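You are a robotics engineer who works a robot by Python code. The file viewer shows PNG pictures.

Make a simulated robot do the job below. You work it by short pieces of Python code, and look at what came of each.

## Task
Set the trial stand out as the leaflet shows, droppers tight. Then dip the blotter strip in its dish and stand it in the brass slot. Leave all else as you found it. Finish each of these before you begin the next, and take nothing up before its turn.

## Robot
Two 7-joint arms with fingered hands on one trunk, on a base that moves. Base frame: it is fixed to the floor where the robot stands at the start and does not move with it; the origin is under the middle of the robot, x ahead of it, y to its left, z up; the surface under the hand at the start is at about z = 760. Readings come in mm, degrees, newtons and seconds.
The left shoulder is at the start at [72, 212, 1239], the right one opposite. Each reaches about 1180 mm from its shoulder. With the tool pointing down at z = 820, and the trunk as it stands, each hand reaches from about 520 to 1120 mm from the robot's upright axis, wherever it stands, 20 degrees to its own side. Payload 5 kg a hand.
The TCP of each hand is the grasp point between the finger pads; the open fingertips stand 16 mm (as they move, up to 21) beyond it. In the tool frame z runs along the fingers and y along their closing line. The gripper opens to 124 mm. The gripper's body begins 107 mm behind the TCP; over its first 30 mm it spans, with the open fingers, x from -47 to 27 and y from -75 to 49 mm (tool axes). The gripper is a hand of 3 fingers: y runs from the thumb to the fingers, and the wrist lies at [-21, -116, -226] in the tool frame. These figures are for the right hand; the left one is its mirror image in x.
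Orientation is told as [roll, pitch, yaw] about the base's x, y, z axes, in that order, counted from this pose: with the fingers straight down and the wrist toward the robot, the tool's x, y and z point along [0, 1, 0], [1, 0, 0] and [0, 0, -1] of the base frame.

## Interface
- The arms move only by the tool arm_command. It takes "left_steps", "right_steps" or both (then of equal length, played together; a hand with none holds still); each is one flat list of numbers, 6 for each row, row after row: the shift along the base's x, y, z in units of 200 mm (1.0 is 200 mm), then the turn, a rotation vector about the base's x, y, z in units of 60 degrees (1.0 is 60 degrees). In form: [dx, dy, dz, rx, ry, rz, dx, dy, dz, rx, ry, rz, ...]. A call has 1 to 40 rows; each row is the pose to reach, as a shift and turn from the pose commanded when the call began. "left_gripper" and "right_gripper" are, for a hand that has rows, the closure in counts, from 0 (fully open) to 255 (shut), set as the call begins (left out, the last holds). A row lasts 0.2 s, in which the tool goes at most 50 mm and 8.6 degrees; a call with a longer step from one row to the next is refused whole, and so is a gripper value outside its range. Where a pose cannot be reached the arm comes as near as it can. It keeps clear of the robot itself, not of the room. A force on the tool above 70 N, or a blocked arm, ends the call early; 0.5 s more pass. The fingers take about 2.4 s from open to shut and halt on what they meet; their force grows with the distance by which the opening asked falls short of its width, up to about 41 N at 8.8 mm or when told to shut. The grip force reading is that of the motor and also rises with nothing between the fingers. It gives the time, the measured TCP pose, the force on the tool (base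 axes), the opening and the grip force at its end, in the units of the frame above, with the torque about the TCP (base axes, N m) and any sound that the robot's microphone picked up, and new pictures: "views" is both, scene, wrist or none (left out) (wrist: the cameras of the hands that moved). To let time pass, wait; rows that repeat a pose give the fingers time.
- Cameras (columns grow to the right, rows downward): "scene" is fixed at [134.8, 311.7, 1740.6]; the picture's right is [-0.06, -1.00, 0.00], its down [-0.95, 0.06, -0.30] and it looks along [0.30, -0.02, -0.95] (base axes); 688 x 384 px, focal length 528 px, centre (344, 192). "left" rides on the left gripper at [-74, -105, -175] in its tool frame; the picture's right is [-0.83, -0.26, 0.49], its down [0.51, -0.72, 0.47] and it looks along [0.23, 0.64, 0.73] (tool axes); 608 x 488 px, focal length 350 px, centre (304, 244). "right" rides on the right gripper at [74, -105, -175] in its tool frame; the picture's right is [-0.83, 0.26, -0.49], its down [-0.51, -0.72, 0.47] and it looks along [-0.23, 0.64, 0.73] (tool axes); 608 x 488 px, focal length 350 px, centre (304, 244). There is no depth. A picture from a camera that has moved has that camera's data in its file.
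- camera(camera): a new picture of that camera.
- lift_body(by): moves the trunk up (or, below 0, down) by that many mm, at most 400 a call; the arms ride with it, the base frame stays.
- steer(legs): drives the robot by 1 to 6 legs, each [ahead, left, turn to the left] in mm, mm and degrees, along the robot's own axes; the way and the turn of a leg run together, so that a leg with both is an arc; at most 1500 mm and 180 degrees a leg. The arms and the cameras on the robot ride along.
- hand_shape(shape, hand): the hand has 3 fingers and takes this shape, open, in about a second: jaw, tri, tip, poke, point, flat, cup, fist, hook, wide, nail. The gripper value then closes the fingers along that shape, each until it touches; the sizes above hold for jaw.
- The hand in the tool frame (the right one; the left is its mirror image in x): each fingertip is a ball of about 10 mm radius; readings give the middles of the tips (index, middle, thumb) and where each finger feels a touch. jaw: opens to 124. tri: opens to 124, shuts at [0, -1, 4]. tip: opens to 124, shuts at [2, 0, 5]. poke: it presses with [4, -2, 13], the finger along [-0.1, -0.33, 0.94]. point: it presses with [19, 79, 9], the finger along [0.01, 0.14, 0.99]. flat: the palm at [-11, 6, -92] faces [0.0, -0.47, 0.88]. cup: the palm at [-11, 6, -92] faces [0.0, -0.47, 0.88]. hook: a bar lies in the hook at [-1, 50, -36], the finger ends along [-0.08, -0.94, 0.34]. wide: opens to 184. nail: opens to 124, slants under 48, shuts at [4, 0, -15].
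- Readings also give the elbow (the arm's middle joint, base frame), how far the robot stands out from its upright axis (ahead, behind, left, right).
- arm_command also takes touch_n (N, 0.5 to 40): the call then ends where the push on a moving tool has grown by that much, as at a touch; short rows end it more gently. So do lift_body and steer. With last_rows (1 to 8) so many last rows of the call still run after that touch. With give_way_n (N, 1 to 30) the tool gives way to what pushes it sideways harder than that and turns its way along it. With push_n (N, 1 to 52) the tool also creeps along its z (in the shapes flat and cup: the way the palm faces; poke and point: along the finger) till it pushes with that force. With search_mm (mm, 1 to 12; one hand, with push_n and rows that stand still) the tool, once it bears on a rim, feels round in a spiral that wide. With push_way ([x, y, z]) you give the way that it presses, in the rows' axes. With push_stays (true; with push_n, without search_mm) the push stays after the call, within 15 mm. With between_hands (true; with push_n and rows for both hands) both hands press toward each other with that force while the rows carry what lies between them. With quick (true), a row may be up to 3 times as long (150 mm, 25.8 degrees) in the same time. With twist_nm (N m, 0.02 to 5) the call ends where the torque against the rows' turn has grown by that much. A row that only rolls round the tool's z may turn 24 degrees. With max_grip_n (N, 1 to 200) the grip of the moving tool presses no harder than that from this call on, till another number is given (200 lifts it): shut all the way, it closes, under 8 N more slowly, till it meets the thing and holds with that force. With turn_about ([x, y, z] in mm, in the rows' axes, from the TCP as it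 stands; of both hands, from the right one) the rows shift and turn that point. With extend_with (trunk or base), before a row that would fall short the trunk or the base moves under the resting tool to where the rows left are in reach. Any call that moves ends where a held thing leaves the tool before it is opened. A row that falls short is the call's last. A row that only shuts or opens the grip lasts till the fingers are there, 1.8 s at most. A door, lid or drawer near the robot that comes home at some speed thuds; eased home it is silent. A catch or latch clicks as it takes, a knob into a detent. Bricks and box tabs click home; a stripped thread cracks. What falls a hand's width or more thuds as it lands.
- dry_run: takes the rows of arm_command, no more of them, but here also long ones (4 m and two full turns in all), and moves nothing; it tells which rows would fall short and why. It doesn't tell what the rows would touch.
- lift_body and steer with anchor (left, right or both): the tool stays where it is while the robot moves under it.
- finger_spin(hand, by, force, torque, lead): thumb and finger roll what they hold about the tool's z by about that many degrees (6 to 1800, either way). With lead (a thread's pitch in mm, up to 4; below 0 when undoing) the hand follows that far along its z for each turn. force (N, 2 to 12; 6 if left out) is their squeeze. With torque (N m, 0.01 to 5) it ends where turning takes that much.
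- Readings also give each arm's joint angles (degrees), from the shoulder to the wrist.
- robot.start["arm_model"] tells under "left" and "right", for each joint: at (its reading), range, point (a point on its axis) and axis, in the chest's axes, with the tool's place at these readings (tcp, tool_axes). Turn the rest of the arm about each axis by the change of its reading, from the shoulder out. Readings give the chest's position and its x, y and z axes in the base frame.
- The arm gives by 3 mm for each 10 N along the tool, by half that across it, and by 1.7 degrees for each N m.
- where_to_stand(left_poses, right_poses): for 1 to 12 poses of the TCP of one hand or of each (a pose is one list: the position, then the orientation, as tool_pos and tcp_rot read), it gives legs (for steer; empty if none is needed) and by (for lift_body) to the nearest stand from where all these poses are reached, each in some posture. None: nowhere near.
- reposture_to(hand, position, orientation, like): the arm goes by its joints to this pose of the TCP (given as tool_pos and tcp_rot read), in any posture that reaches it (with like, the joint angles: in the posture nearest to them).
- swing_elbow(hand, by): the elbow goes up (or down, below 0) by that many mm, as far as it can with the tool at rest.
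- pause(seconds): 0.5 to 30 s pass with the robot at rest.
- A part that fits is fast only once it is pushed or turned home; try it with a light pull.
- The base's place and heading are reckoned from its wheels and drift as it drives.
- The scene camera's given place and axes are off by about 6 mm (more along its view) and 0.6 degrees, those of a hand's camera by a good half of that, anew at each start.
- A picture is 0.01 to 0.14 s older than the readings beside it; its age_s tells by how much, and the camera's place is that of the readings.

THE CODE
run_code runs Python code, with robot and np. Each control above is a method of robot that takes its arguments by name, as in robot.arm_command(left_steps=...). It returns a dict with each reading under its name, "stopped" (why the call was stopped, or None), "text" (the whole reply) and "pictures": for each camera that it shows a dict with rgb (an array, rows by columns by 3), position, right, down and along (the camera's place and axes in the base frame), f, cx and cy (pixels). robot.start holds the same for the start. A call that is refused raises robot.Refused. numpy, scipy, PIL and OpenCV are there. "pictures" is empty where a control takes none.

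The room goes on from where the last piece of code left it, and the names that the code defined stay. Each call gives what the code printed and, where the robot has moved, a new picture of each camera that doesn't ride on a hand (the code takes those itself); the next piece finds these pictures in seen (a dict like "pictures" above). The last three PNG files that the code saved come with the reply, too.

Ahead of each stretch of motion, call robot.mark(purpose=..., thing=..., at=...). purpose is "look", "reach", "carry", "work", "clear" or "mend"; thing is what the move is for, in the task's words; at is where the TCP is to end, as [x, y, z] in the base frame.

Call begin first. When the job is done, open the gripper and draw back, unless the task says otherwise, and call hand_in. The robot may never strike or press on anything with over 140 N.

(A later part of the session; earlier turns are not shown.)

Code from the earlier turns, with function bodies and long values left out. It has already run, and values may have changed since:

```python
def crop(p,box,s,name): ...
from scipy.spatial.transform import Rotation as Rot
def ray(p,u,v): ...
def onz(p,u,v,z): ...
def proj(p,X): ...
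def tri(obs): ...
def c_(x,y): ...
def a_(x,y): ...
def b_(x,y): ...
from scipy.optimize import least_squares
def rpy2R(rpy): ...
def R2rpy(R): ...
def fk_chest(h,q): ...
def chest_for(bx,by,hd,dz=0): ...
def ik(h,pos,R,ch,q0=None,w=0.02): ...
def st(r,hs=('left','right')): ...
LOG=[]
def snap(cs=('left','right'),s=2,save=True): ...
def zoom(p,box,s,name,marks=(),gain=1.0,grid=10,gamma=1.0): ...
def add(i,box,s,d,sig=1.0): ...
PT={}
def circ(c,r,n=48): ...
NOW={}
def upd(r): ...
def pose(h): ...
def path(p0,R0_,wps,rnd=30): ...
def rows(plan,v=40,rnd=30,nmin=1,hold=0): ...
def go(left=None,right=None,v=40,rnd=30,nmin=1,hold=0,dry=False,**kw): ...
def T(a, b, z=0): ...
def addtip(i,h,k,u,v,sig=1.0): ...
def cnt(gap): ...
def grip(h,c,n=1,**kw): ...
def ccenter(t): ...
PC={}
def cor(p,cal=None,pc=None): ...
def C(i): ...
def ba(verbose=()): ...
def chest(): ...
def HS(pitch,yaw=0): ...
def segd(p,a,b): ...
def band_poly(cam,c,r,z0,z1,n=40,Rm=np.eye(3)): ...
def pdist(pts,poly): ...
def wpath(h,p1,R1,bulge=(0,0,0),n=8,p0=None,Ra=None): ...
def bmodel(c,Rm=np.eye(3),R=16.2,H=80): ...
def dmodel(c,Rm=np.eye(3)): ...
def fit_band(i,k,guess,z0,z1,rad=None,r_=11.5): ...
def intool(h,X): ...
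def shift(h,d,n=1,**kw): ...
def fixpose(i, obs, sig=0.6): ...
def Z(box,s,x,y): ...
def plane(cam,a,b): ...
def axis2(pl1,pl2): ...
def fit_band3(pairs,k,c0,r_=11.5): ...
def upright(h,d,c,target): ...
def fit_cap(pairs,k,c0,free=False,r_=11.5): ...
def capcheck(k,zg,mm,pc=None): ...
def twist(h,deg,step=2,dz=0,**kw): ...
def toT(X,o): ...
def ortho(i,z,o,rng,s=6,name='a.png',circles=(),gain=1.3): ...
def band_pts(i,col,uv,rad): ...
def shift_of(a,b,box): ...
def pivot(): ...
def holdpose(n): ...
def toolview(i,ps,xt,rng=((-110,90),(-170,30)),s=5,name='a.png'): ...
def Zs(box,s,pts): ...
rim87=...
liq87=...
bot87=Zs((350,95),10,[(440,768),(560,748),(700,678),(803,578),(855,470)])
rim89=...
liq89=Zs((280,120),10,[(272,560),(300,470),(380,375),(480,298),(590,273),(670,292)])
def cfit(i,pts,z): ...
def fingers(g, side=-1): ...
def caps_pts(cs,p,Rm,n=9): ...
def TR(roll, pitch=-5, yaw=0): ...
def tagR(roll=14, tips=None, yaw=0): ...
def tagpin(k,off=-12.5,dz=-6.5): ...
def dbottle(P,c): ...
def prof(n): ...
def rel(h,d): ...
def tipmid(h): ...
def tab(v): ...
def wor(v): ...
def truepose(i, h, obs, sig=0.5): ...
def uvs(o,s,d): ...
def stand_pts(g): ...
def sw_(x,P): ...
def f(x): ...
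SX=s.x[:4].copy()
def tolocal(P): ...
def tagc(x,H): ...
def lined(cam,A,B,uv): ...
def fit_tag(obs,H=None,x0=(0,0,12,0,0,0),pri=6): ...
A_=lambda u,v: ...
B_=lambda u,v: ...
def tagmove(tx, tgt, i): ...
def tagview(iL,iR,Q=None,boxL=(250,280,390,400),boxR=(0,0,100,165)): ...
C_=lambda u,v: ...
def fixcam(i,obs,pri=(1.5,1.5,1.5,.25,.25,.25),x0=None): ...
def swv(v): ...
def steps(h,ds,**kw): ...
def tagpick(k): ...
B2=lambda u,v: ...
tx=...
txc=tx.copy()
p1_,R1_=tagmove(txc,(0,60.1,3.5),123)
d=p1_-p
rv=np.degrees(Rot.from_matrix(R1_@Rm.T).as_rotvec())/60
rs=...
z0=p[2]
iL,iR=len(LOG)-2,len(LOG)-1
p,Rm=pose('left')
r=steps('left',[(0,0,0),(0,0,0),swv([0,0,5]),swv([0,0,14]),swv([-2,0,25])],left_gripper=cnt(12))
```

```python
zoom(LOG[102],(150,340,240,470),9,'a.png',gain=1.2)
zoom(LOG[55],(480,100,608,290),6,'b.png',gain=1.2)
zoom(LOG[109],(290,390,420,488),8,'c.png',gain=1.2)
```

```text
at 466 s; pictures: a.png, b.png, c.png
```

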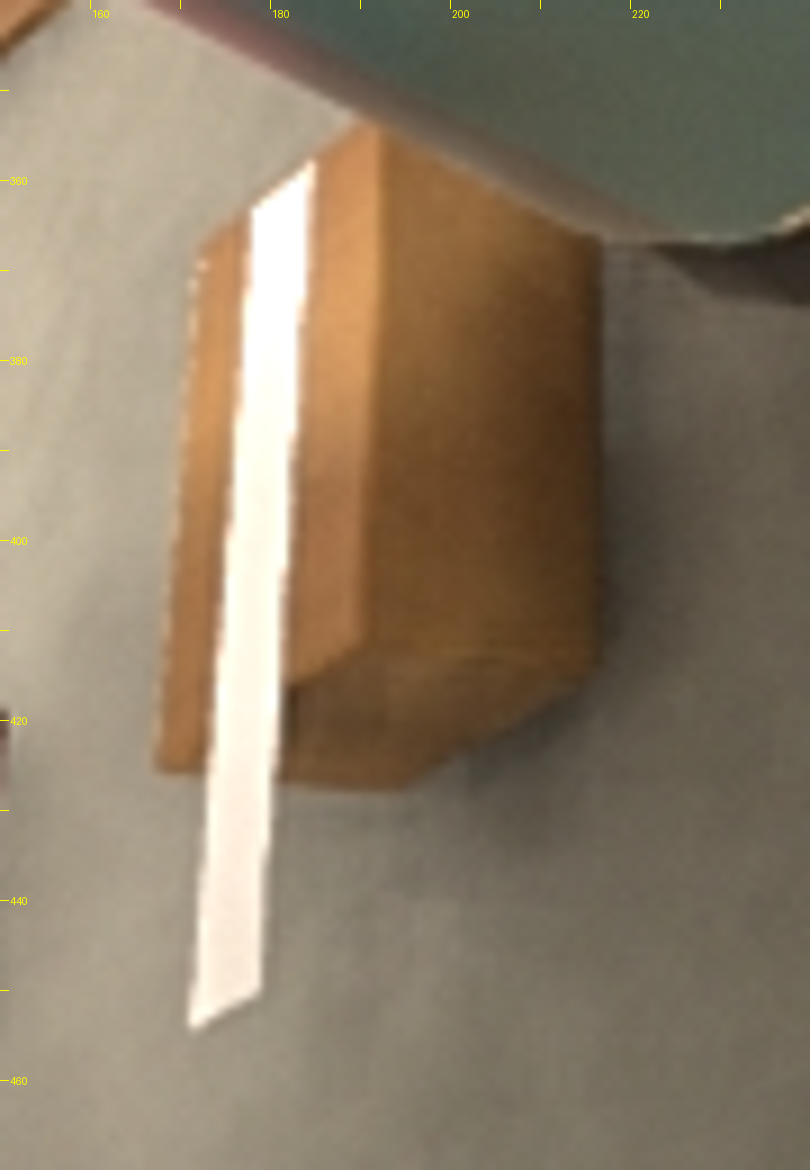

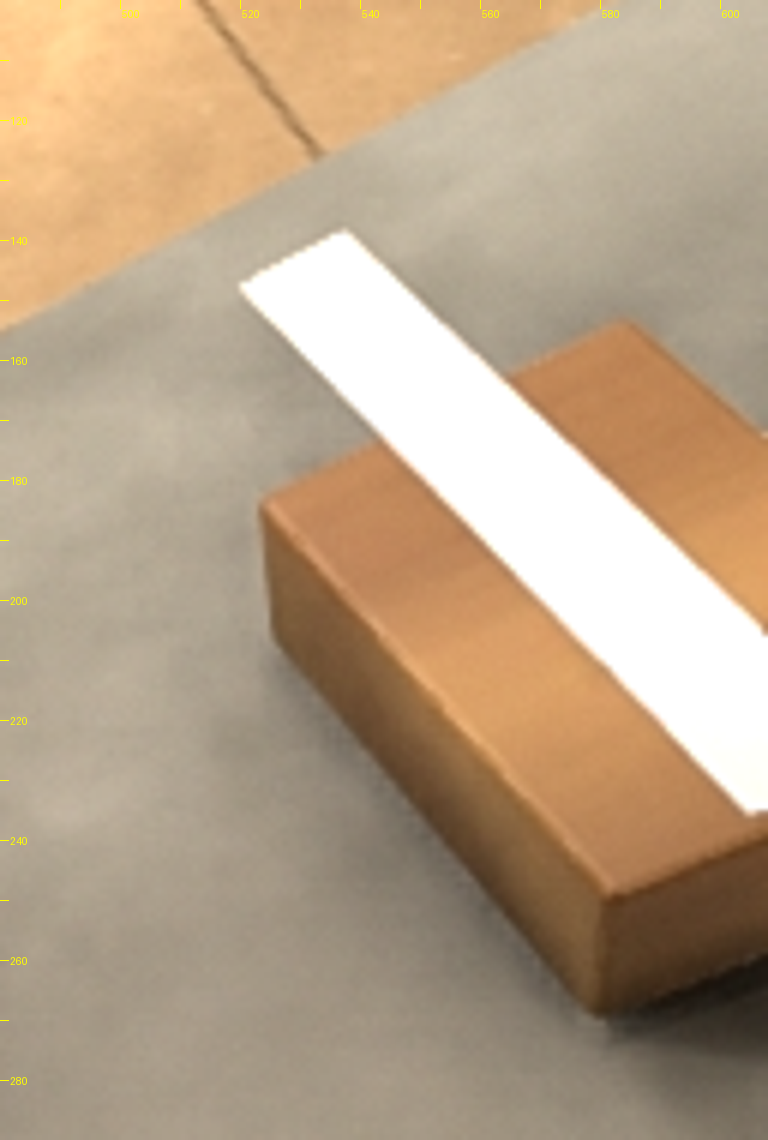

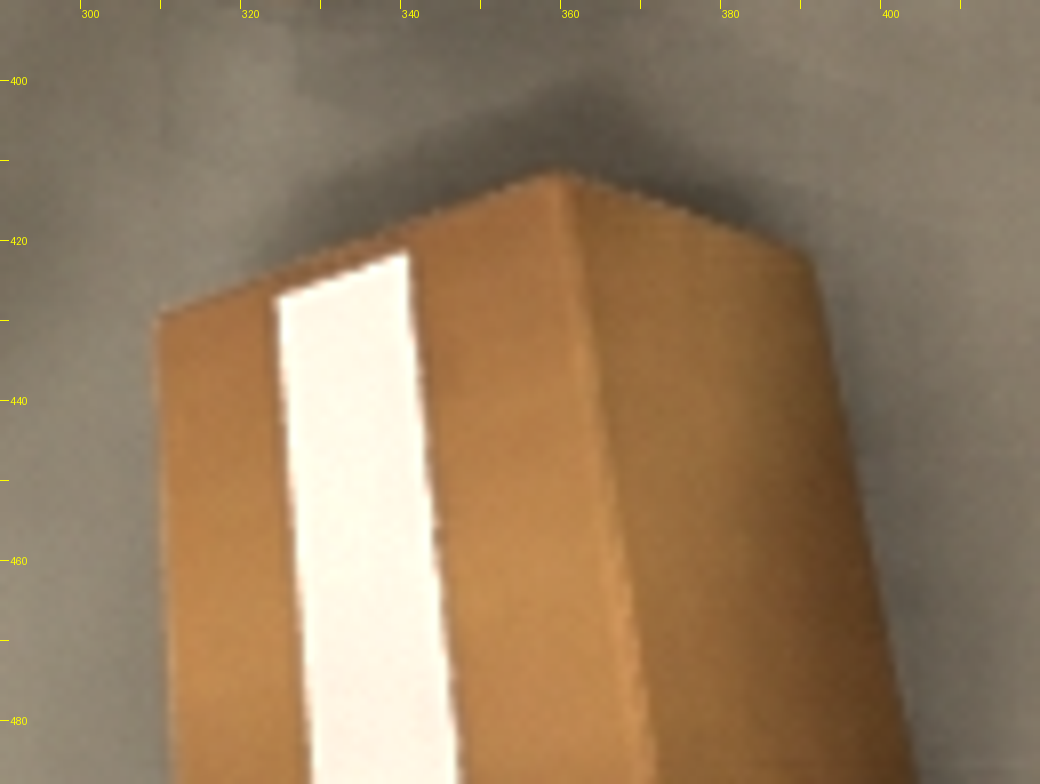

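```python
PC[128]=PC[122]
zoom(LOG[128],(205,270,315,375),10,'a.png',gain=1.9)
zoom(LOG[128],(85,150,215,265),9,'b.png',gain=2.4)
zoom(LOG[114],(360,150,480,280),9,'c.png',gain=1.6)
```

```text
at 466 s; pictures: a.png, b.png, c.png
```

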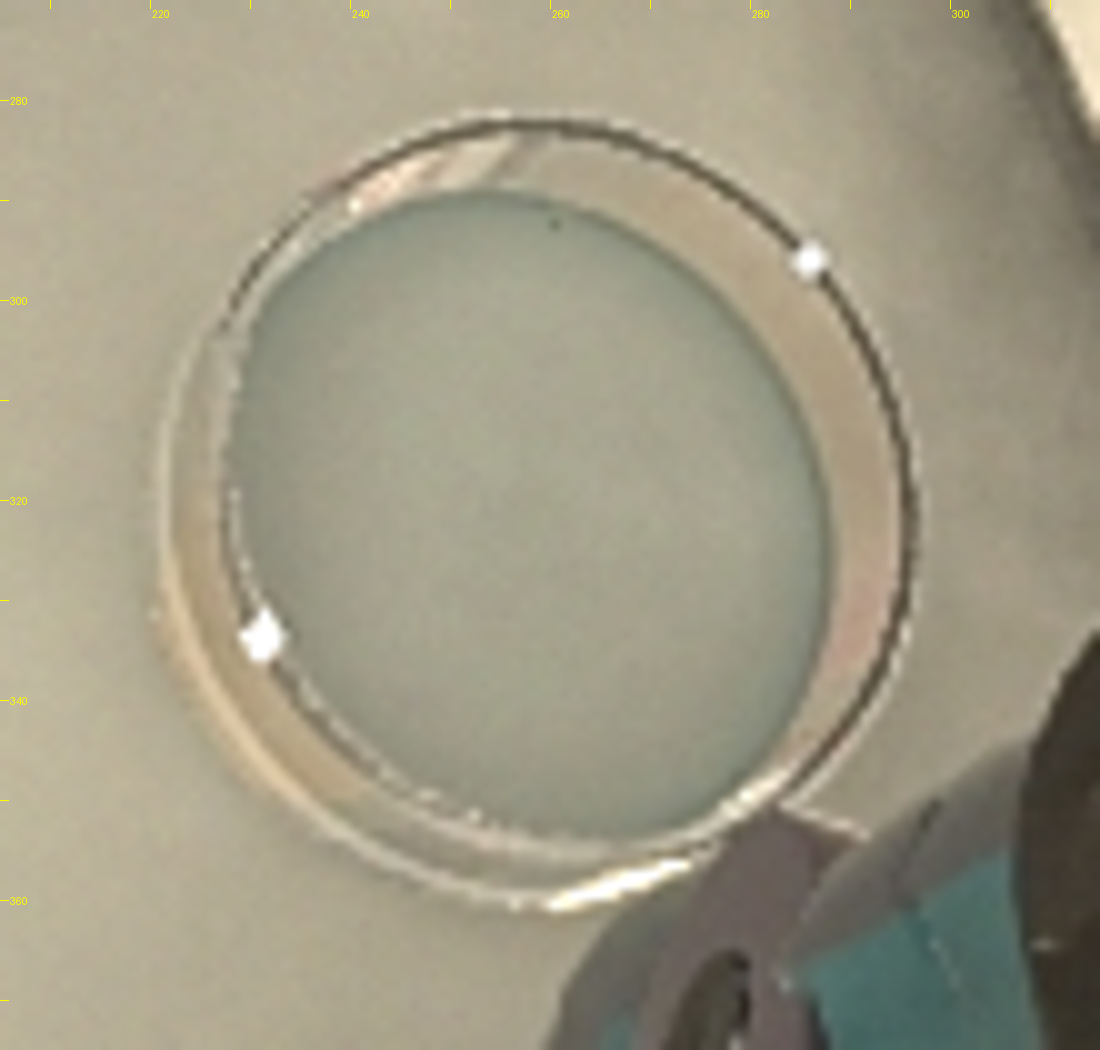

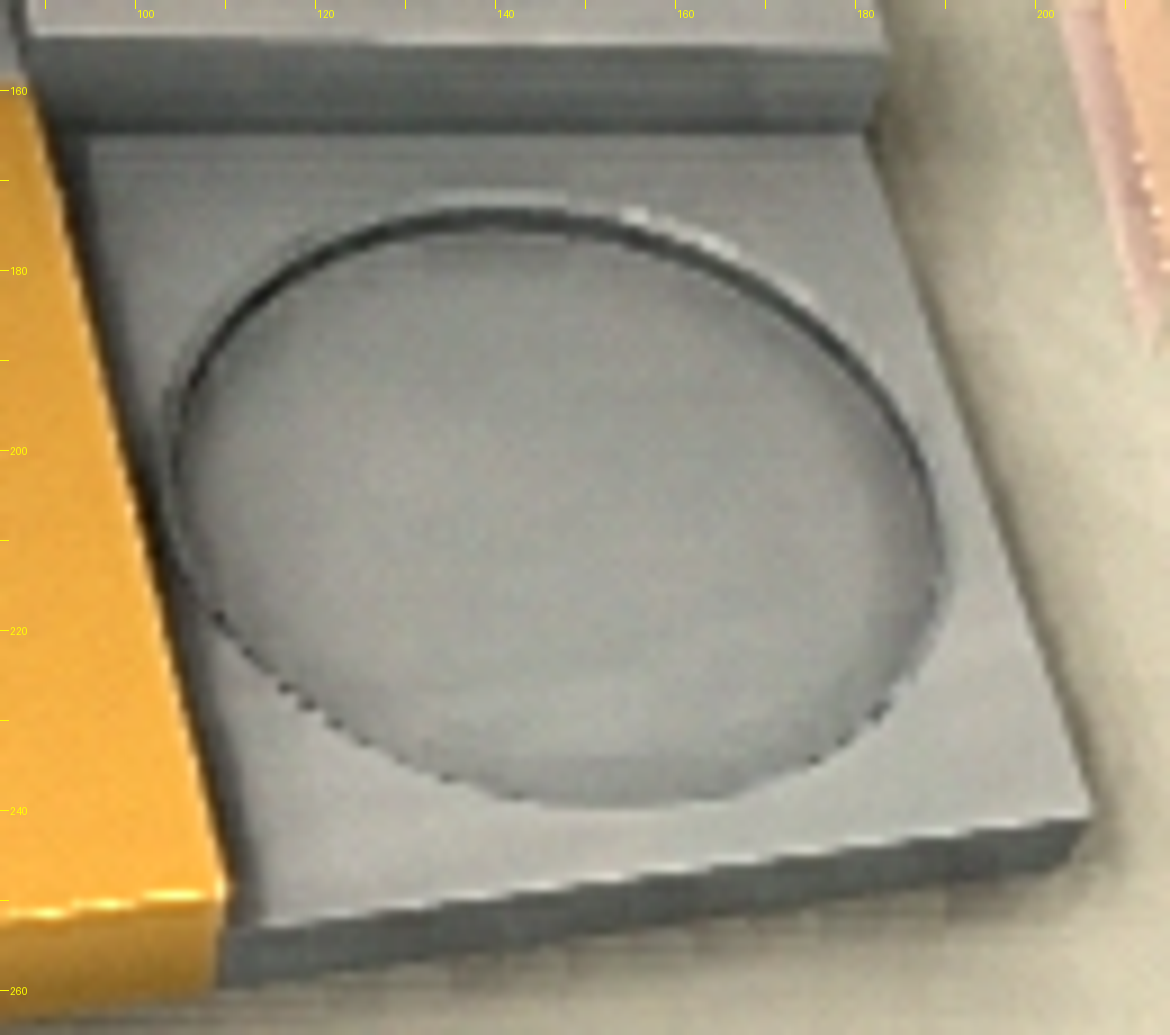

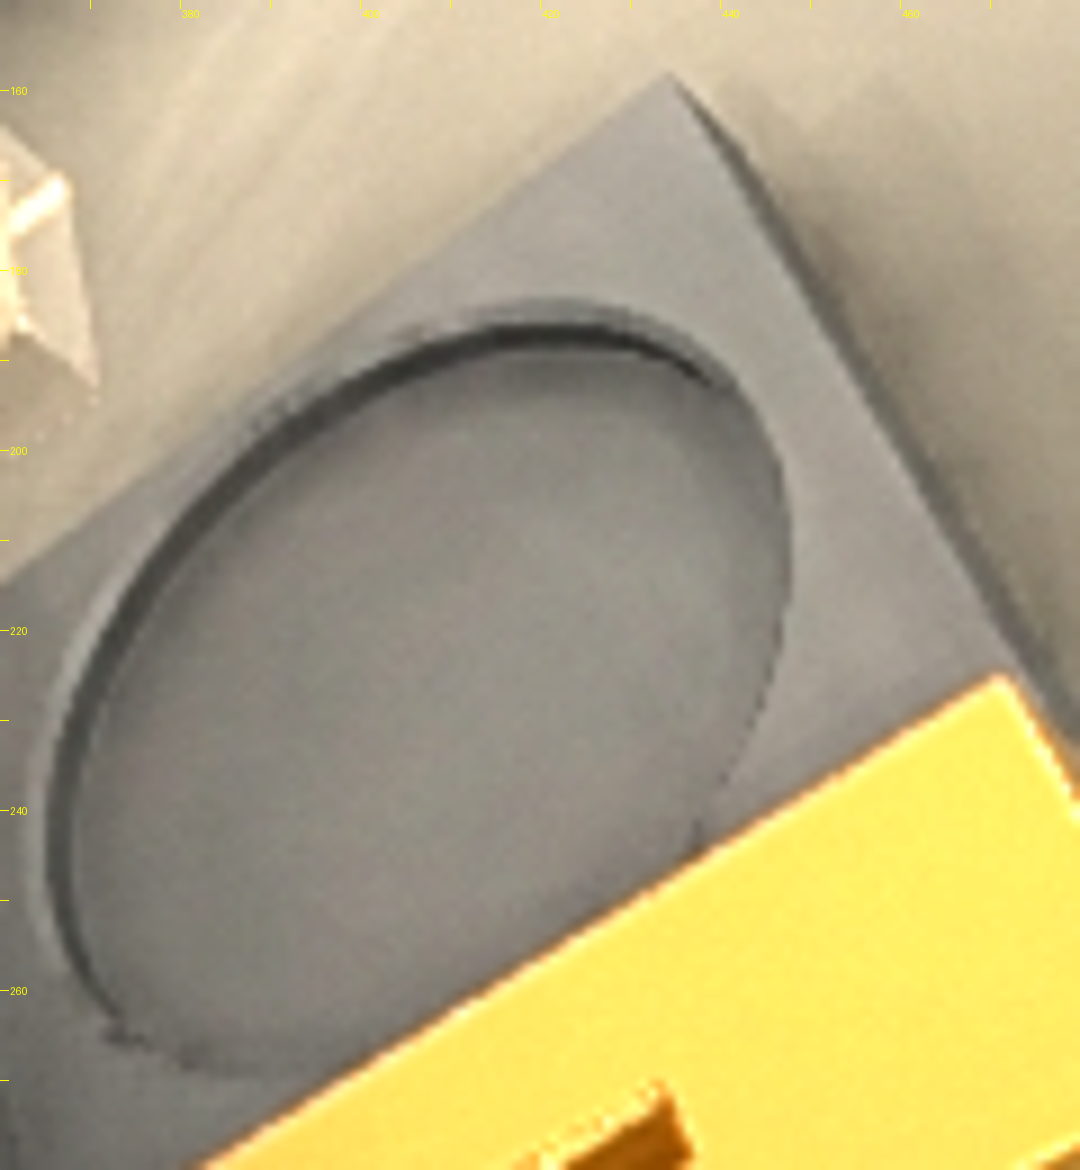

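```python
rim128=Zs((205,270),10,[(228,318),(265,255),(330,190),(420,142),(520,124),(620,135),(720,182),(770,220),(850,315),(895,410),(912,510),(903,600),(870,690),(800,778),(300,705),(360,765),(240,590),(225,520)])
liq128=Zs((205,270),10,[(262,292),(330,235),(400,203),(480,190),(580,205),(680,258),(760,340),(812,440),(832,550),(820,660),(785,738)])
bot128=Zs((205,270),10,[(180,370),(157,470),(158,570),(185,675),(250,780),(330,848),(430,895),(520,912)])
so128=Zs((85,150),9,[(165,410),(200,340),(290,245),(400,198),(500,186),(620,200),(720,235),(810,290),(945,560),(935,625),(880,715),(815,762),(720,798),(620,810),(515,800),(445,780),(365,742),(285,688),(215,618)])
si128=Zs((85,150),9,[(190,378),(255,290),(370,224),(490,205),(600,215),(720,258),(810,315),(885,395)])
sf128=Zs((85,150),9,[(265,312),(380,247),(490,232),(600,243),(715,280),(805,335),(870,400)])
so114=Zs((360,150),9,[(28,850),(50,720),(100,615),(400,330),(480,305),(560,298),(650,318),(720,365),(775,450),(793,550),(780,660),(745,750),(110,1035),(200,1070)])
si114=Zs((360,150),9,[(46,850),(65,735),(120,620),(200,500),(300,405),(420,342),(540,322),(640,335)])
sf114=Zs((360,150),9,[(76,850),(95,735),(145,625),(225,510),(320,425),(430,370),(550,350),(650,358)])
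def cres(i,pts,c,r_,z):
    W=np.array([onz(C(i),u,v,z) for u,v in pts])[:,:2]; return np.hypot(*(W-c).T)-r_
def f(x):
    c=x[:2]; o1=x[8:10]; o2=x[10:12]
    return np.r_[cres(128,rim128,c,x[2],x[3]),cres(128,liq128,c,x[4],x[5]),cres(128,bot128,c,x[6],x[7]),
      cres(87,rim87,c+o1,x[2],x[3]),cres(87,liq87[:8],c+o1,x[4],x[5]),cres(87,bot87,c+o1,x[6],x[7]),cres(89,rim89,c+o2,x[2],x[3]),cres(89,liq89,c+o2,x[4],x[5]),
      (x[7]-761.5)/1,(x[6]-x[2]-0.6)/.3,o1/8,o2/8]
s=least_squares(f,[556,-175,30,775,28,765,30.5,761.5,0,0,0,0],loss='soft_l1',f_scale=.4); print('dish c,rimR,rimZ,liqR,liqZ,botR,botZ',s.x,np.std(s.fun)); DX=s.x.copy()
def f(x):
    c=x[:2]
    return np.r_[cres(128,so128,c,x[2],x[3]),cres(114,so114,c,x[2],x[3]),cres(128,si128,c,x[4],x[5]),cres(114,si114,c,x[4],x[5]),cres(128,sf128,c,x[4],x[6]),cres(114,sf114,c,x[4],x[6]),(x[2]-x[4]-(x[3]-x[5]))/.2]
s=least_squares(f,[485,-66,32,772,31,771,768],loss='soft_l1',f_scale=.4); print('seat c,outR,z,inR,z,floor',s.x,np.std(s.fun)); SE=s.x.copy(); print(tolocal(np.r_[SE[:2],SE[6]]))
for n,uv in(('wallfootB',(868,131)),('wallfootF',(88,138)),('pBR',(1092,815)),('pFR',(245,928))): print(n,tolocal(onz(C(128),*Zs((85,150),9,[uv])[0],SE[3])))
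print(tolocal(onz(C(128),*Zs((85,150),9,[(1078,864)])[0],761.5)),tolocal(onz(C(128),*Zs((85,150),9,[(220,992)])[0],761.5)))
print(pose('right'),NOW['right_fingertips'])
```

```text
dish c,rimR,rimZ,liqR,liqZ,botR,botZ [ 555.4  -173.87   30.27  774.72   28.44  763.3    30.9   761.6     1.23   -1.8     2.61   -3.4 ] 0.34749873323142844
seat c,outR,z,inR,z,floor [484.63 -66.65  32.56 773.01  31.37 771.84 768.56] 0.3590251524934704
[  52.15 -131.94  -11.05]
wallfootB [ 88.61 -92.72  -6.59]
wallfootF [ 20.59 -93.51  -6.59]
pBR [  87.62 -170.96   -6.59]
pFR [  17.8  -170.75   -6.59]
[  89.77 -170.37  -18.11] [  16.82 -170.63  -18.11]
(array([ 546.4, -186.3,  850.1]), array([[-0.79,  0.61, -0.  ],
       [ 0.61,  0.79, -0.  ],
       [ 0.  , -0.  , -1.  ]])) [[0.0, 45.0, 4.9], [-13.3, -4.7, -56.7], [0.5, -46.9, 3.1]]
at 466 s; pictures: none, as the robot has not moved
```

```python
c=C(128)
for n,uv,z in(('perfNR',(243.5,189),762),('perfNL',(212,189),762),('perfFL',(202.5,148.5),762)): print(n,onz(c,*uv,z))
# strip and block
o102=uvs((150,340),9,dict(NL=(188,1032),NR=(261,992),FR=(315,158),FL=(251,207),bNR=(362,645),bNL=(155,772),bNR0=(600,665),bNL0=(405,792)))
o55=uvs((480,100),6,dict(NL=(346,228),NR=(238,286),FR=(750,816),bNR=(258,502),bNL=(627,317),bNR0=(272,638),bFR=(612,893),bFR0=(600,1020)))
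o109=uvs((290,390),8,dict(FL=(275,299),FR=(410,249),bFR=(558,168),bFL=(155,318),bFR0=(812,258)))
for k in('NL','NR','FR','FL','bNR','bNL','bNR0','bFR','bFR0'):
    L=[(C(i),*o[k]) for i,o in((102,o102),(55,o55),(109,o109)) if k in o]
    if len(L)>1: print(k,tri(L))
for uv in((700,922),(900,808),(1200,668)): print('edge',tab(onz(C(102),uv[0]/2,uv[1]/2,761.5)))
ns=[]
for rp,(dp,dy) in(((14.2,-9.9,14.6),(0.22,0.4)),((15.6,-9.5,12.3),(0.44,-0.22)),((15.9,-11.5,16.8),(-0.16,3.36))):
    n=Rot.from_euler('z',SX[2]+dy,degrees=True).apply(Rot.from_euler('y',dp,degrees=True).apply([1,0,0])); ns.append(rpy2R(rp).T@n)
print(np.array(ns)); NT=np.mean(ns,0); NT/=np.linalg.norm(NT)
```

```text
perfNR [577.63 -39.23 762.  ]
perfNL [544.71 -41.05 762.  ]
perfFL [545.09   8.01 762.  ]
NL (array([373.62, 250.2 , 790.79]), [0.4, 0.4])
NR (array([375.11, 237.72, 790.47]), [0.3, 0.3])
FR (array([459.52, 248.24, 790.21]), [0.6, 0.7, 1.2])
FL (array([456.98, 259.77, 791.7 ]), [0.8, 0.8])
bNR (array([404.37, 227.75, 789.15]), [0.5, 0.5])
bNL (array([399.97, 266.57, 789.66]), [0.3, 0.3])
bNR0 (array([405.05, 227.53, 761.05]), [0.4, 0.4])
bFR (array([462.5 , 235.63, 789.25]), [0.8, 0.8])
bFR0 (array([462.4 , 236.43, 758.59]), [1.2, 1.2])
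edge [351.89  37.53 761.5 ]
edge [360.41 -38.19 761.5 ]
edge [ 363.81 -117.64  761.5 ]
[[-0.18  0.97  0.13]
 [-0.15  0.98  0.13]
 [-0.18  0.97  0.15]]
at 466 s; pictures: none, as the robot has not moved
```

```python
def onx(i,uv,ps,xt):
    c=C(i); p,Rm=ps; o=Rm.T@(c['position']-p); d=Rm.T@(c['right']*(uv[0]-c['cx'])/c['f']+c['down']*(uv[1]-c['cy'])/c['f']+c['along']); return o+d*(xt-o[0])/d[0]
ps=(np.array([424.8,-10.2,800.5])+PC[114][:3],rpy2R((15.6,-9.5,12.3)))
print('closed DIP',onx(117,B2(650,652),ps,-15),'rim',onx(117,B2(760,640),ps,-15),'thumb IP',onx(117,B2(40,640),ps,-12))
ps=(np.array([421.5,-9.8,826.2])+[-1,0,0],rpy2R((15.5,-9.5,12.3)))
print('open DIP',onx(118,Zs((10,0),8,[(690,725)])[0],ps,-15),'PIP',onx(118,Zs((10,0),8,[(830,555)])[0],ps,-18),'tiplow',onx(118,Zs((10,0),8,[(570,845)])[0],ps,-3),'pad',onx(118,Zs((10,0),8,[(385,690)])[0],ps,-3),'nail',onx(118,Zs((10,0),8,[(650,790)])[0],ps,-3))
SN=np.array([374.4,244.0,790.3]); SF=np.array([458.6,254.1,790.3]); sdir=(SF-SN)/np.linalg.norm(SF-SN); print(np.degrees(np.arctan2(sdir[1],sdir[0])),np.linalg.norm(SF-SN))
def frame(n,d):
    n=n/np.linalg.norm(n); d=d-n*(d@n); d/=np.linalg.norm(d); return np.c_[np.cross(n,d),n,d]
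FT=frame(NT,np.array([0,0,1.]))   # the pinch's own frame in the left tool: y = plate normal, z = along the strip
def pickR(mis):
    a=np.radians(mis); d=sdir*np.cos(a)-np.array([0,0,1.])*np.sin(a); n=-np.array([0,0,1.])*np.cos(a)-sdir*np.sin(a)
    return frame(n,d)@FT.T
RP=pickR(23); print(R2rpy(RP),RP[:,2])
MID=np.array([-2.0,-0.5,3.8])
pP=SN+sdir*15-RP@MID; print(pP)
P,Rr=caps_pts(fingers(10),pP,RP); print('lowest',[(P[9*k:9*k+9,2]-Rr[9*k:9*k+9]).min().round(1) for k in range(8)],'tips',P[0],P[45])
pl,Rl=pose('left'); pW=pP-sdir*45+[0,0,14]
print('angle',np.degrees(Rot.from_matrix(RP@Rl.T).magnitude()),Rot.from_matrix(RP@Rl.T).as_rotvec())
for sgn in (1,-1):
    rv=Rot.from_matrix(RP@Rl.T).as_rotvec(); ang=np.linalg.norm(rv); ax=rv/ang
    if sgn<0: ang=ang-2*np.pi
    q=np.array(NOW['left_joint angles']); print('way',np.degrees(ang))
    for u in np.linspace(0,1,7)[1:]:
        R_=Rot.from_rotvec(ax*ang*u).as_matrix()@Rl; p_=pl+(pW-pl)*u+np.array([-25,0,45])*4*u*(1-u)
        q,e,el,wr=ik('left',p_,R_,chest(),q); print(np.round(p_),np.round(q),round(e,1),np.round(el),np.round(wr))
```

```text
closed DIP [-15.    20.1  -13.83] rim [-15.    28.91 -13.7 ] thumb IP [-12.   -21.27 -21.07]
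open DIP [-15.    26.13 -11.03] PIP [-18.    35.81 -37.49] tiplow [-3.   18.31 27.69] pad [-3.    6.84  0.96] nail [-3.   25.36 19.53]
6.84009014660409 84.8035966218415
[  15.96   57.53 -154.44] [ 0.85  0.1  -0.52]
[386.23 243.35 792.13]
lowest [np.float64(763.1), np.float64(762.6), np.float64(767.0), np.float64(777.4), np.float64(778.4), np.float64(792.3), np.float64(811.0), np.float64(834.7)] tips [382.73 242.71 776.54] [396.47 247.18 802.98]
angle 169.92468967532923 [ 1.59  0.57 -2.44]
way 169.92468967532923
[387. 126. 850.] [  66.   16.  -67.  119.  -10. -109.   33.] 0.0 [108. 455. 884.] [ 231.   59. 1040.]
[366. 148. 861.] [  72.   23.  -73.  125.    0. -103.   14.] 0.0 [122. 512. 924.] [ 205.   96. 1050.]
[352. 171. 862.] [ 78.  29. -78. 129.  11. -96.  -5.] 0.0 [128. 564. 968.] [ 190.  134. 1055.]
[343. 193. 854.] [ 84.  35. -84. 132.  22. -88. -27.] 0.0 [ 128.  607. 1014.] [ 187.  169. 1053.]
[339. 216. 835.] [ 90.  39. -91. 131.  32. -82. -52.] 0.0 [ 127.  637. 1057.] [ 195.  199. 1043.]
[342. 238. 806.] [ 95.  41. -98. 129.  40. -78. -79.] 0.0 [ 130.  652. 1091.] [ 210.  221. 1023.]
way -190.07531032467077
[387. 126. 850.] [  47.   -2.  -45.  115.  -36. -115.   61.] 0.0 [  3. 303. 799.] [ 258.   46. 1054.]
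[366. 148. 861.] [  38.  -13.  -33.  119.  -47. -115.   75.] 0.0 [-58. 214. 790.] [ 251.   75. 1076.]
[352. 171. 862.] [  32.  -21.  -25.  123.  -49. -114.   95.] 0.0 [-95. 149. 802.] [ 244.  112. 1085.]
[343. 193. 854.] [  29.  -23.  -19.  126.  -42. -115.  122.] 1.0 [-114.  132.  805.] [ 233.  152. 1079.]
[339. 216. 835.] [  26.  -23.  -14.  129.  -30. -112.  152.] 0.0 [-134.  133.  802.] [ 222.  190. 1059.]
[342. 238. 806.] [  23.  -23.   -5.  130.  -16. -103.  172.] 37.7 [-163.  134.  799.] [ 203.  250. 1020.]
at 466 s; pictures: none, as the robot has not moved
```

```python
pr,Rr_=pose('right'); prt=pr+PC[122][:3]
RDd=rpy2R((0,-1.0,53.1)); MIDR=np.array([0.3,-0.9,4.0]); DEL=4.3
DC=np.r_[DX[:2],774.3]
pG=DC-RDd@(MIDR+[DEL,0,0]); print(pG,RDd@np.array([0,45,4.9]),RDd@np.array([0,-46.9,3.1]))
pWait=pP-sdir*48+[0,0,16]
Lw=[]
rv=Rot.from_matrix(RP@Rl.T).as_rotvec()
for u in np.linspace(0,1,9)[1:]:
    Lw.append((pl+(pWait-pl)*u+np.array([-22,0,42])*4*u*(1-u),Rot.from_rotvec(rv*u).as_matrix()@Rl))
w=99;w2=99
for p_,R_ in Lw:
    P,Rr=caps_pts(fingers(12),p_,R_); w=min(w,min((dbottle(P,sw_(SX,np.array([51.3,b,0])))-Rr).min() for b in(60,0,-60))); print(np.round(p_),(P[:,2]-Rr).min().round(),round(w))
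Rw=[(pG-PC[122][:3]+[0,0,45],RDd),(pG-PC[122][:3]+[0,0,18],RDd)]
go(left=Lw,right=Rw,v=42,dry=True)
```

```text
[ 559.58 -175.96  778.32] [27.07 36.05 -4.11] [-28.12 -37.46  -3.92]
[393. 120. 844.] 828.0 25
[377. 137. 855.] 840.0 25
[364. 154. 860.] 843.0 25
[353. 171. 860.] 840.0 25
[346. 187. 855.] 831.0 25
[340. 204. 845.] 816.0 25
[338. 221. 829.] 799.0 25
[339. 238. 808.] 778.0 25
every row is in reach
left fingertips at the last pose, as now bent (base frame): [[335.0, 237.0, 791.0], [295.0, 221.0, 842.0], [350.0, 242.0, 820.0]]
right fingertips at the last pose, as now bent (base frame): [[587.0, -141.0, 793.0], [566.0, -189.0, 854.0], [531.0, -214.0, 793.0]]
at 468 s; pictures: scene
```

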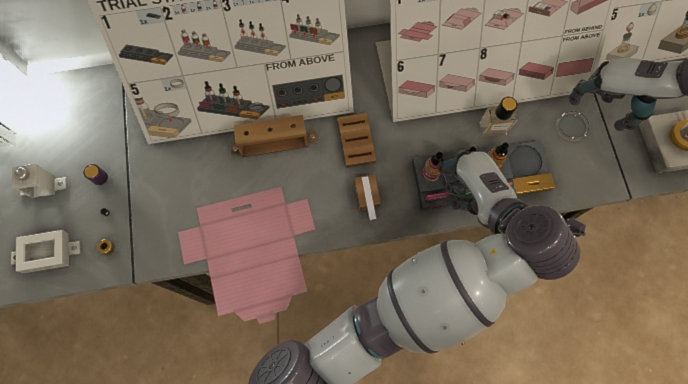

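```python
robot.mark(purpose='reach',thing='glass dish',at=[float(v) for v in pG])
r=go(left=Lw,right=Rw,v=42); print(NOW['left_fingertips'],NOW['right_fingertips'])
snap(); iL,iR=len(LOG)-2,len(LOG)-1
def dishm(c,Rm=np.eye(3)): return [np.array(c)+circ((0,0,z),r_)@Rm.T for z,r_ in((13.1,30.27),(0,30.8))]
zoom(LOG[iR],(210,240,370,400),7,'a.png',[proj(C(iR),x) for x in dishm(np.r_[DX[:2],761.6])],gain=1.8)
```

```text
t 474.2 stopped None
left [339.4, 238.6, 808.0] [17.0, 57.5, -153.6] F [-0.4, 0.1, -0.1] T [0.0, 0.03, 0.02] gap 13.5 gf 0.0 q [96.1, 41.5, -99.4, 129.2, 39.8, -77.1, -78.1]
right [559.7, -177.9, 797.3] [0.1, -1.2, 53.1] F [-1.0, -0.7, 0.0] T [-0.02, 0.0, -0.03] gap 71.1 gf 0.1 q [86.1, 63.8, -74.3, 89.6, 95.8, -42.9, -31.1]
[[-1.9, 15.2, 4.4], [12.7, -3.4, -57.2], [-0.3, -17.0, 3.1]] [[0.0, 45.0, 4.9], [-13.3, -4.7, -56.7], [0.5, -46.9, 3.1]]
left idx 129
right idx 130
at 476 s; pictures: scene, left.png, right.png, a.png
```

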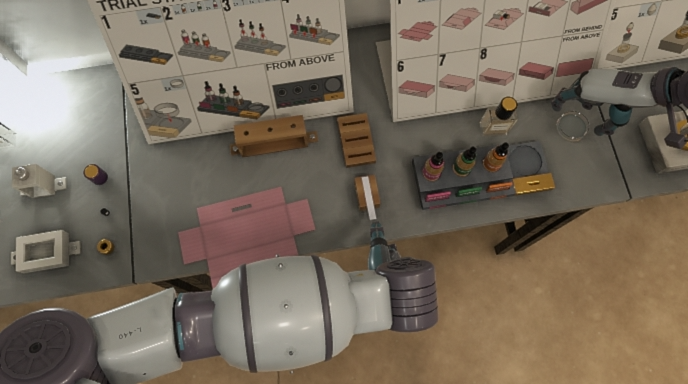

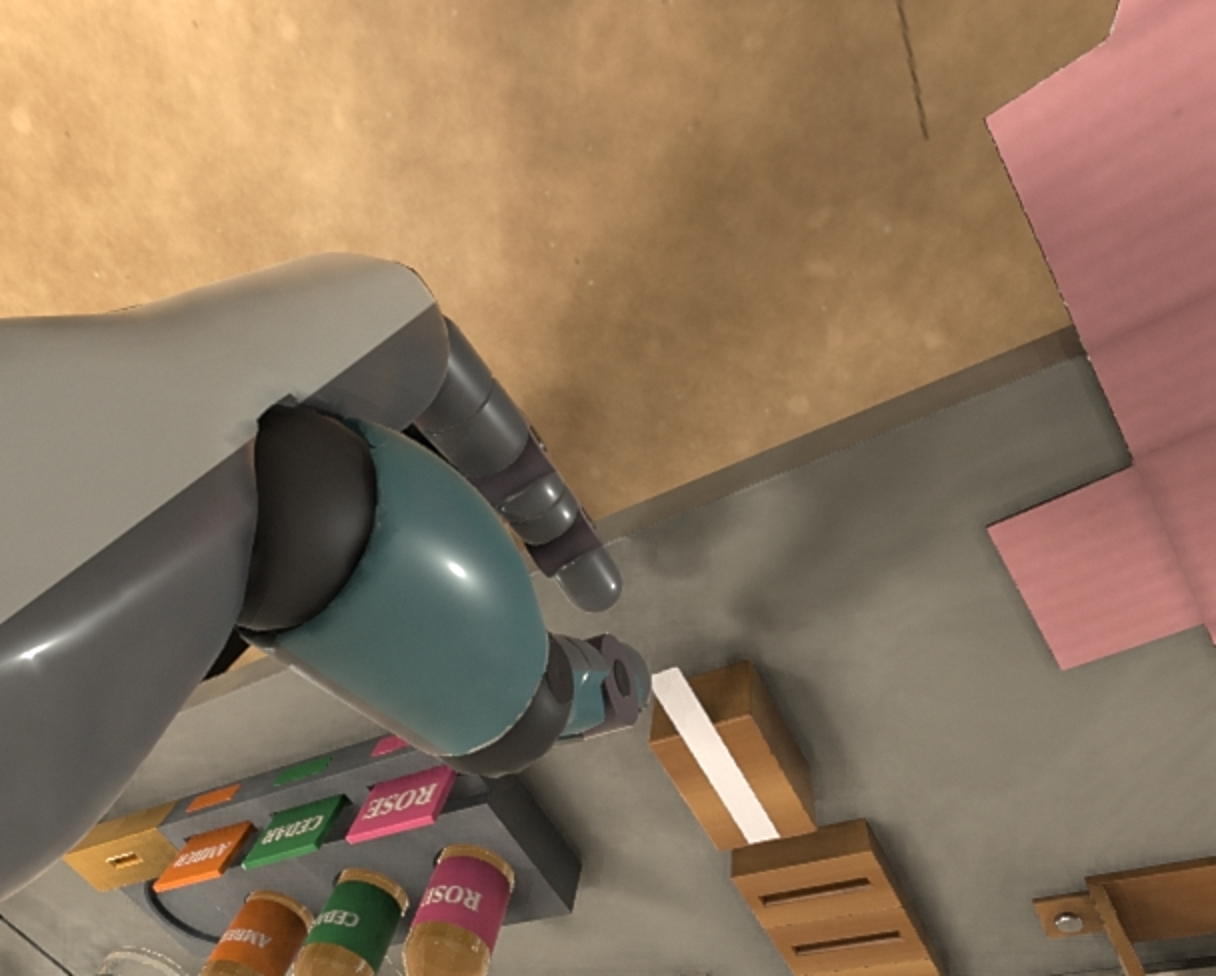

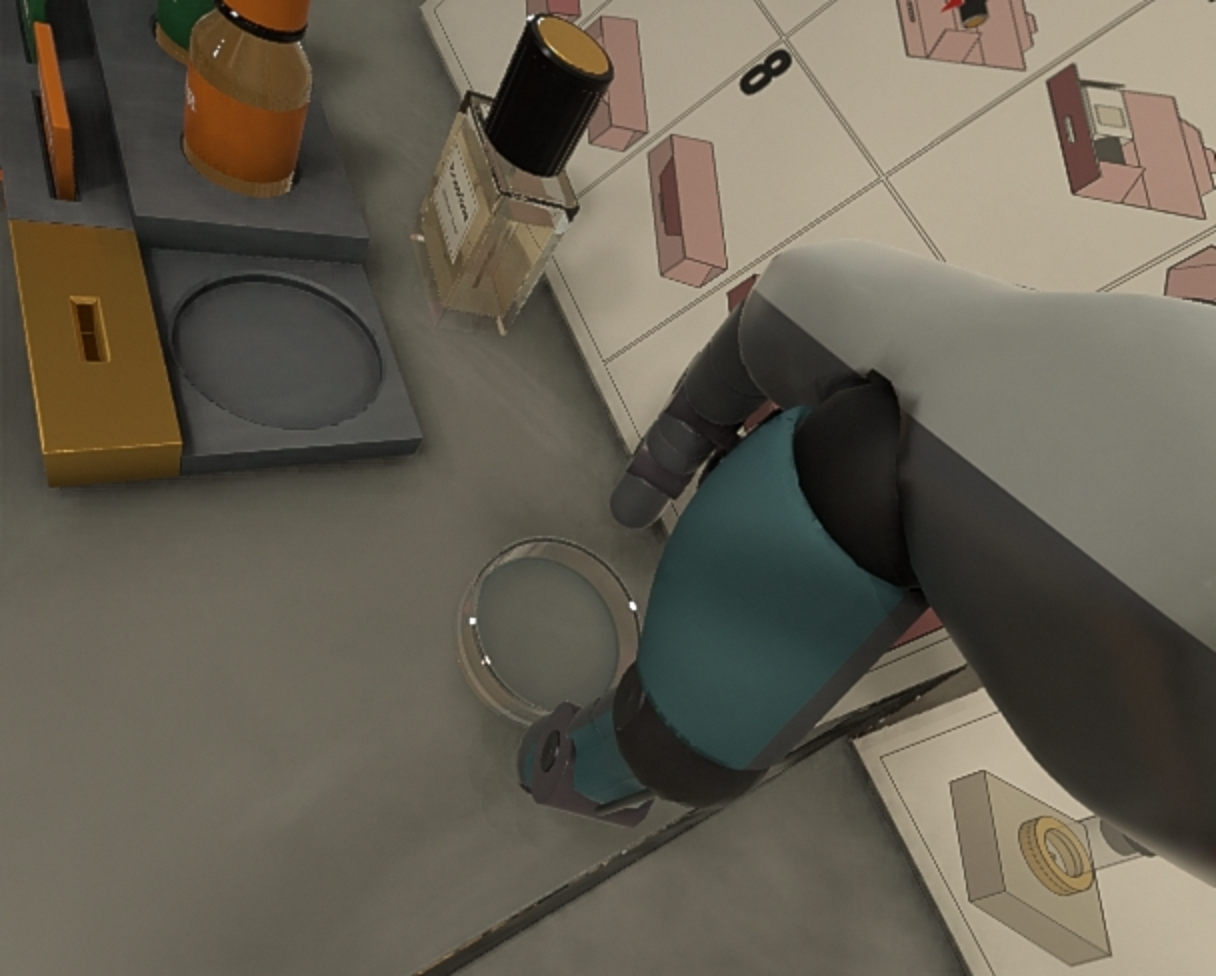

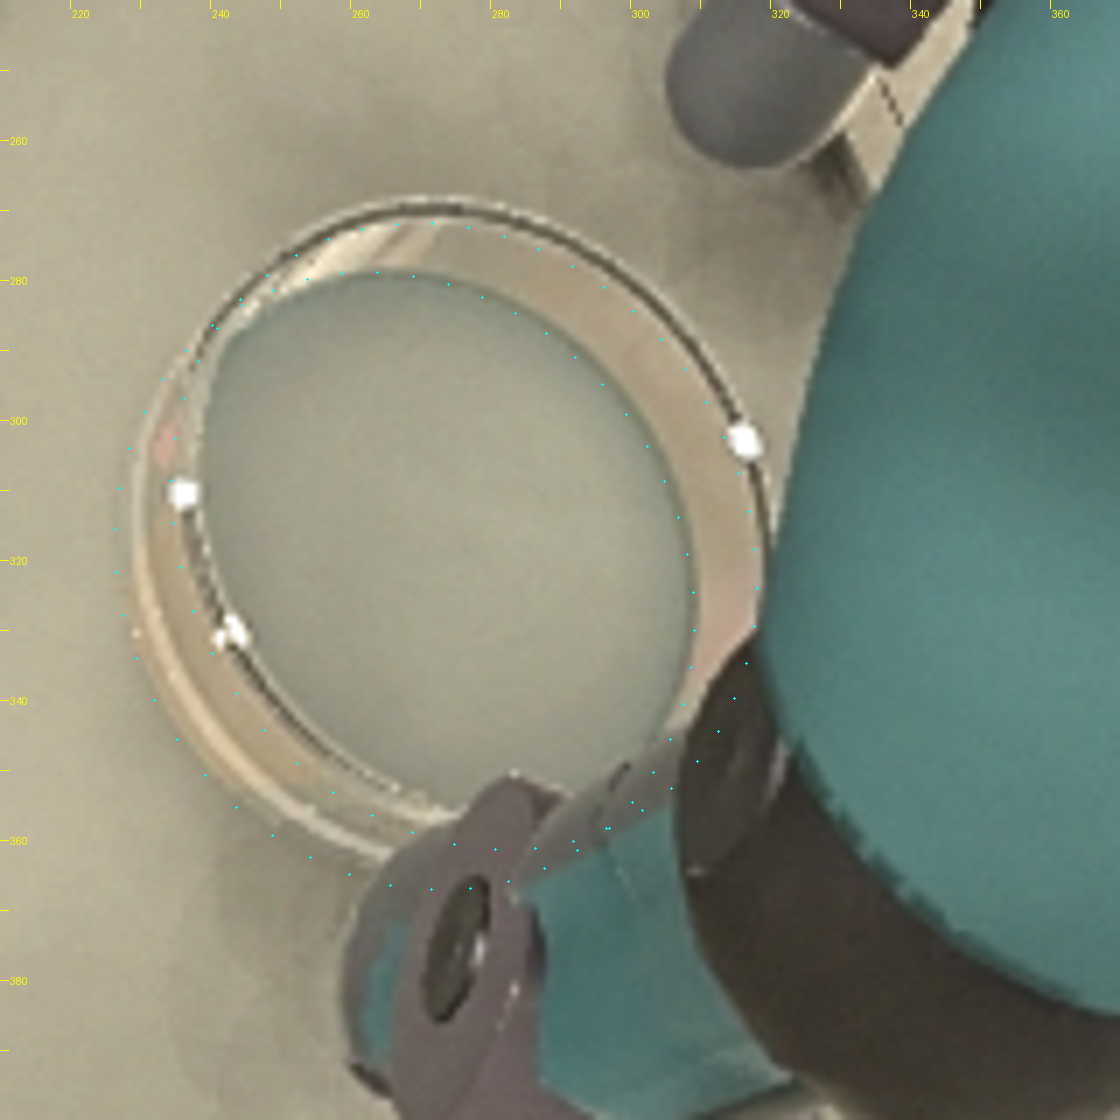

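```python
H2=lambda u,v:np.array([u/2,v/2])
fixcam(130,dict(bFL=H2(10,220),bBL=H2(136,230),bFR=H2(46,454),bBR=H2(181,443),pBR=H2(422,437),uBR=H2(369,239),qFL=H2(70,296),qBR=H2(110,362)))
rim130=Zs((210,240),7,[(212,328),(270,268),(350,222),(430,208),(520,222),(600,262),(680,335),(720,395),(762,500),(767,555),(195,545),(215,605),(265,690),(330,757)])
cc,e=cfit(130,rim130,774.7); print(cc,e)
pr,Rr_=pose('right'); prt=pr+PC[130][:3]
DC=np.r_[cc[:2],774.3]; print('dish in tool',Rr_.T@(DC-prt))
d=DC-Rr_@(MIDR+[DEL,0,0])-prt; print(d)
r=steps('right',[[d[0],d[1],z] for z in(-2,-7,-12,-16,-18.5,-20,-21.3,-22.6,-23.9,-25.2,-26.5)],touch_n=2)
snap(['right'],save=False); iR=len(LOG)-1
zoom(LOG[iR],(210,220,370,400),7,'a.png',[proj(C(iR),x) for x in dishm(np.r_[cc[:2],761.6])],gain=1.8)
```

```text
130 [-0.73 -1.3   0.21 -0.06 -0.11  0.16] [-0.2 -0.1 -0.9  0.5 -1.1 -0.6  0.1  0.3 -0.  -0.2  0.4 -0.3  0.4  0.6  0.8 -0. ]
[ 556.6 -173.6   30.4] 0.22
dish in tool [ 5.22  2.57 23.28]
[  1.8    3.49 -19.2 ]
t 479.8 stopped stopped in row 8 (right hand): the force on the tool changed by as much as was asked; the commanded pose now lies on the row's line, as far along as the tool got
right [561.2, -172.6, 776.7] [0.1, -1.1, 53.1] F [-0.5, 0.4, -0.8] T [-0.03, 0.02, 0.01] gap 71.1 gf 0.1 q [84.6, 62.6, -74.2, 88.1, 95.4, -41.7, -31.8]
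[[0.0, 45.0, 4.9], [-13.3, -4.7, -56.7], [0.5, -46.9, 3.1]] None []
right idx 131
at 480 s; pictures: scene, a.png
```

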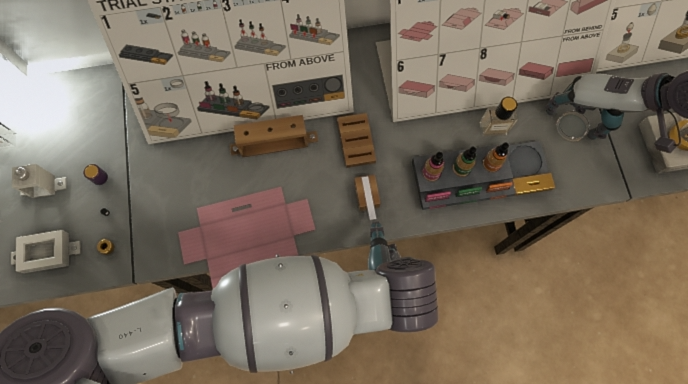

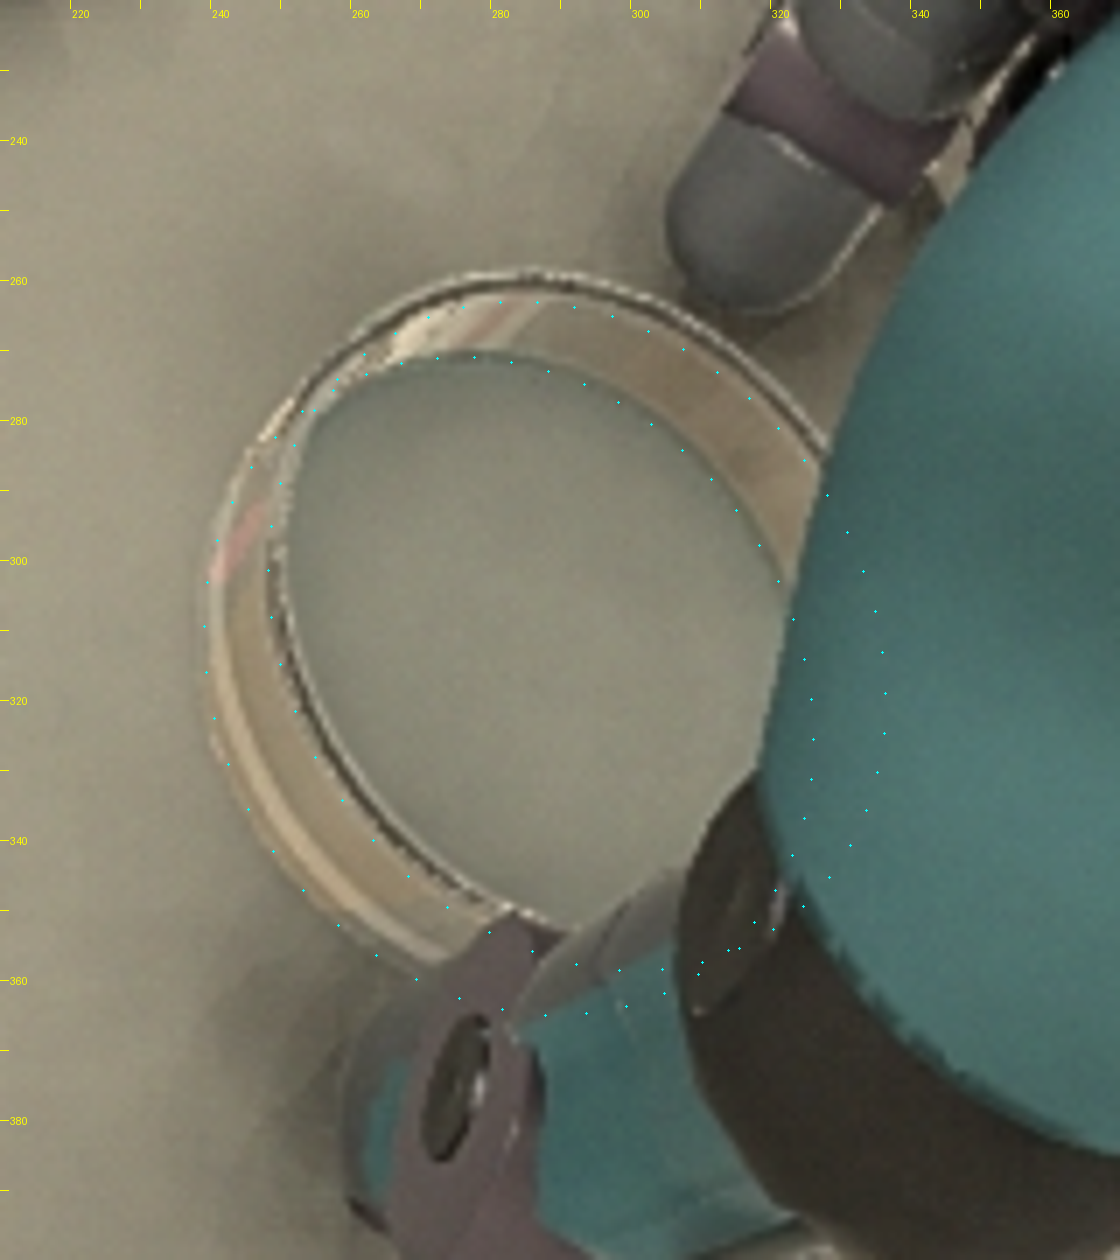

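```python
rim131=Zs((210,220),7,[(300,410),(350,350),(430,298),(520,280),(600,290),(690,322),(760,375),(820,445),(277,560),(290,660),(325,750),(385,835),(460,890)])
for z in(774.7,): cc,e=cfit(131,rim131,z); print(cc,e)
pr,Rr_=pose('right'); DC=np.r_[cc[:2],774.7]; it=Rr_.T@(DC-pr); print('rim centre in tool',it)
d=Rr_@np.array([it[0]-MIDR[0]-DEL,it[1]-MIDR[1],0]); d[2]=2.2; print(d)
r=steps('right',[d]*5,right_gripper=255,max_grip_n=9)
snap(['right'],save=False); iR=len(LOG)-1
zoom(LOG[iR],(210,220,370,400),7,'a.png',[proj(C(iR),x) for x in dishm(np.r_[cc[:2],761.6])],gain=1.8)
```

```text
[ 558.3 -172.1   31.1] 0.25
rim centre in tool [ 2.62 -1.38  1.98]
[ 1.3  -1.57  2.2 ]
t 483.8 stopped None
right [562.7, -173.2, 778.7] [0.1, -1.2, 53.1] F [-0.6, 0.0, 0.6] T [0.0, 0.0, 0.0] gap 53.2 gf 9.3 q [84.7, 62.5, -74.1, 87.9, 95.6, -41.9, -32.1]
[[1.6, 36.6, 5.1], [-13.3, -4.2, -62.3], [0.0, -37.7, 2.8]] [[0.8, 29.7, 4.7], None, [3.3, -30.4, 3.2]] []
right idx 132
at 484 s; pictures: scene, a.png
```

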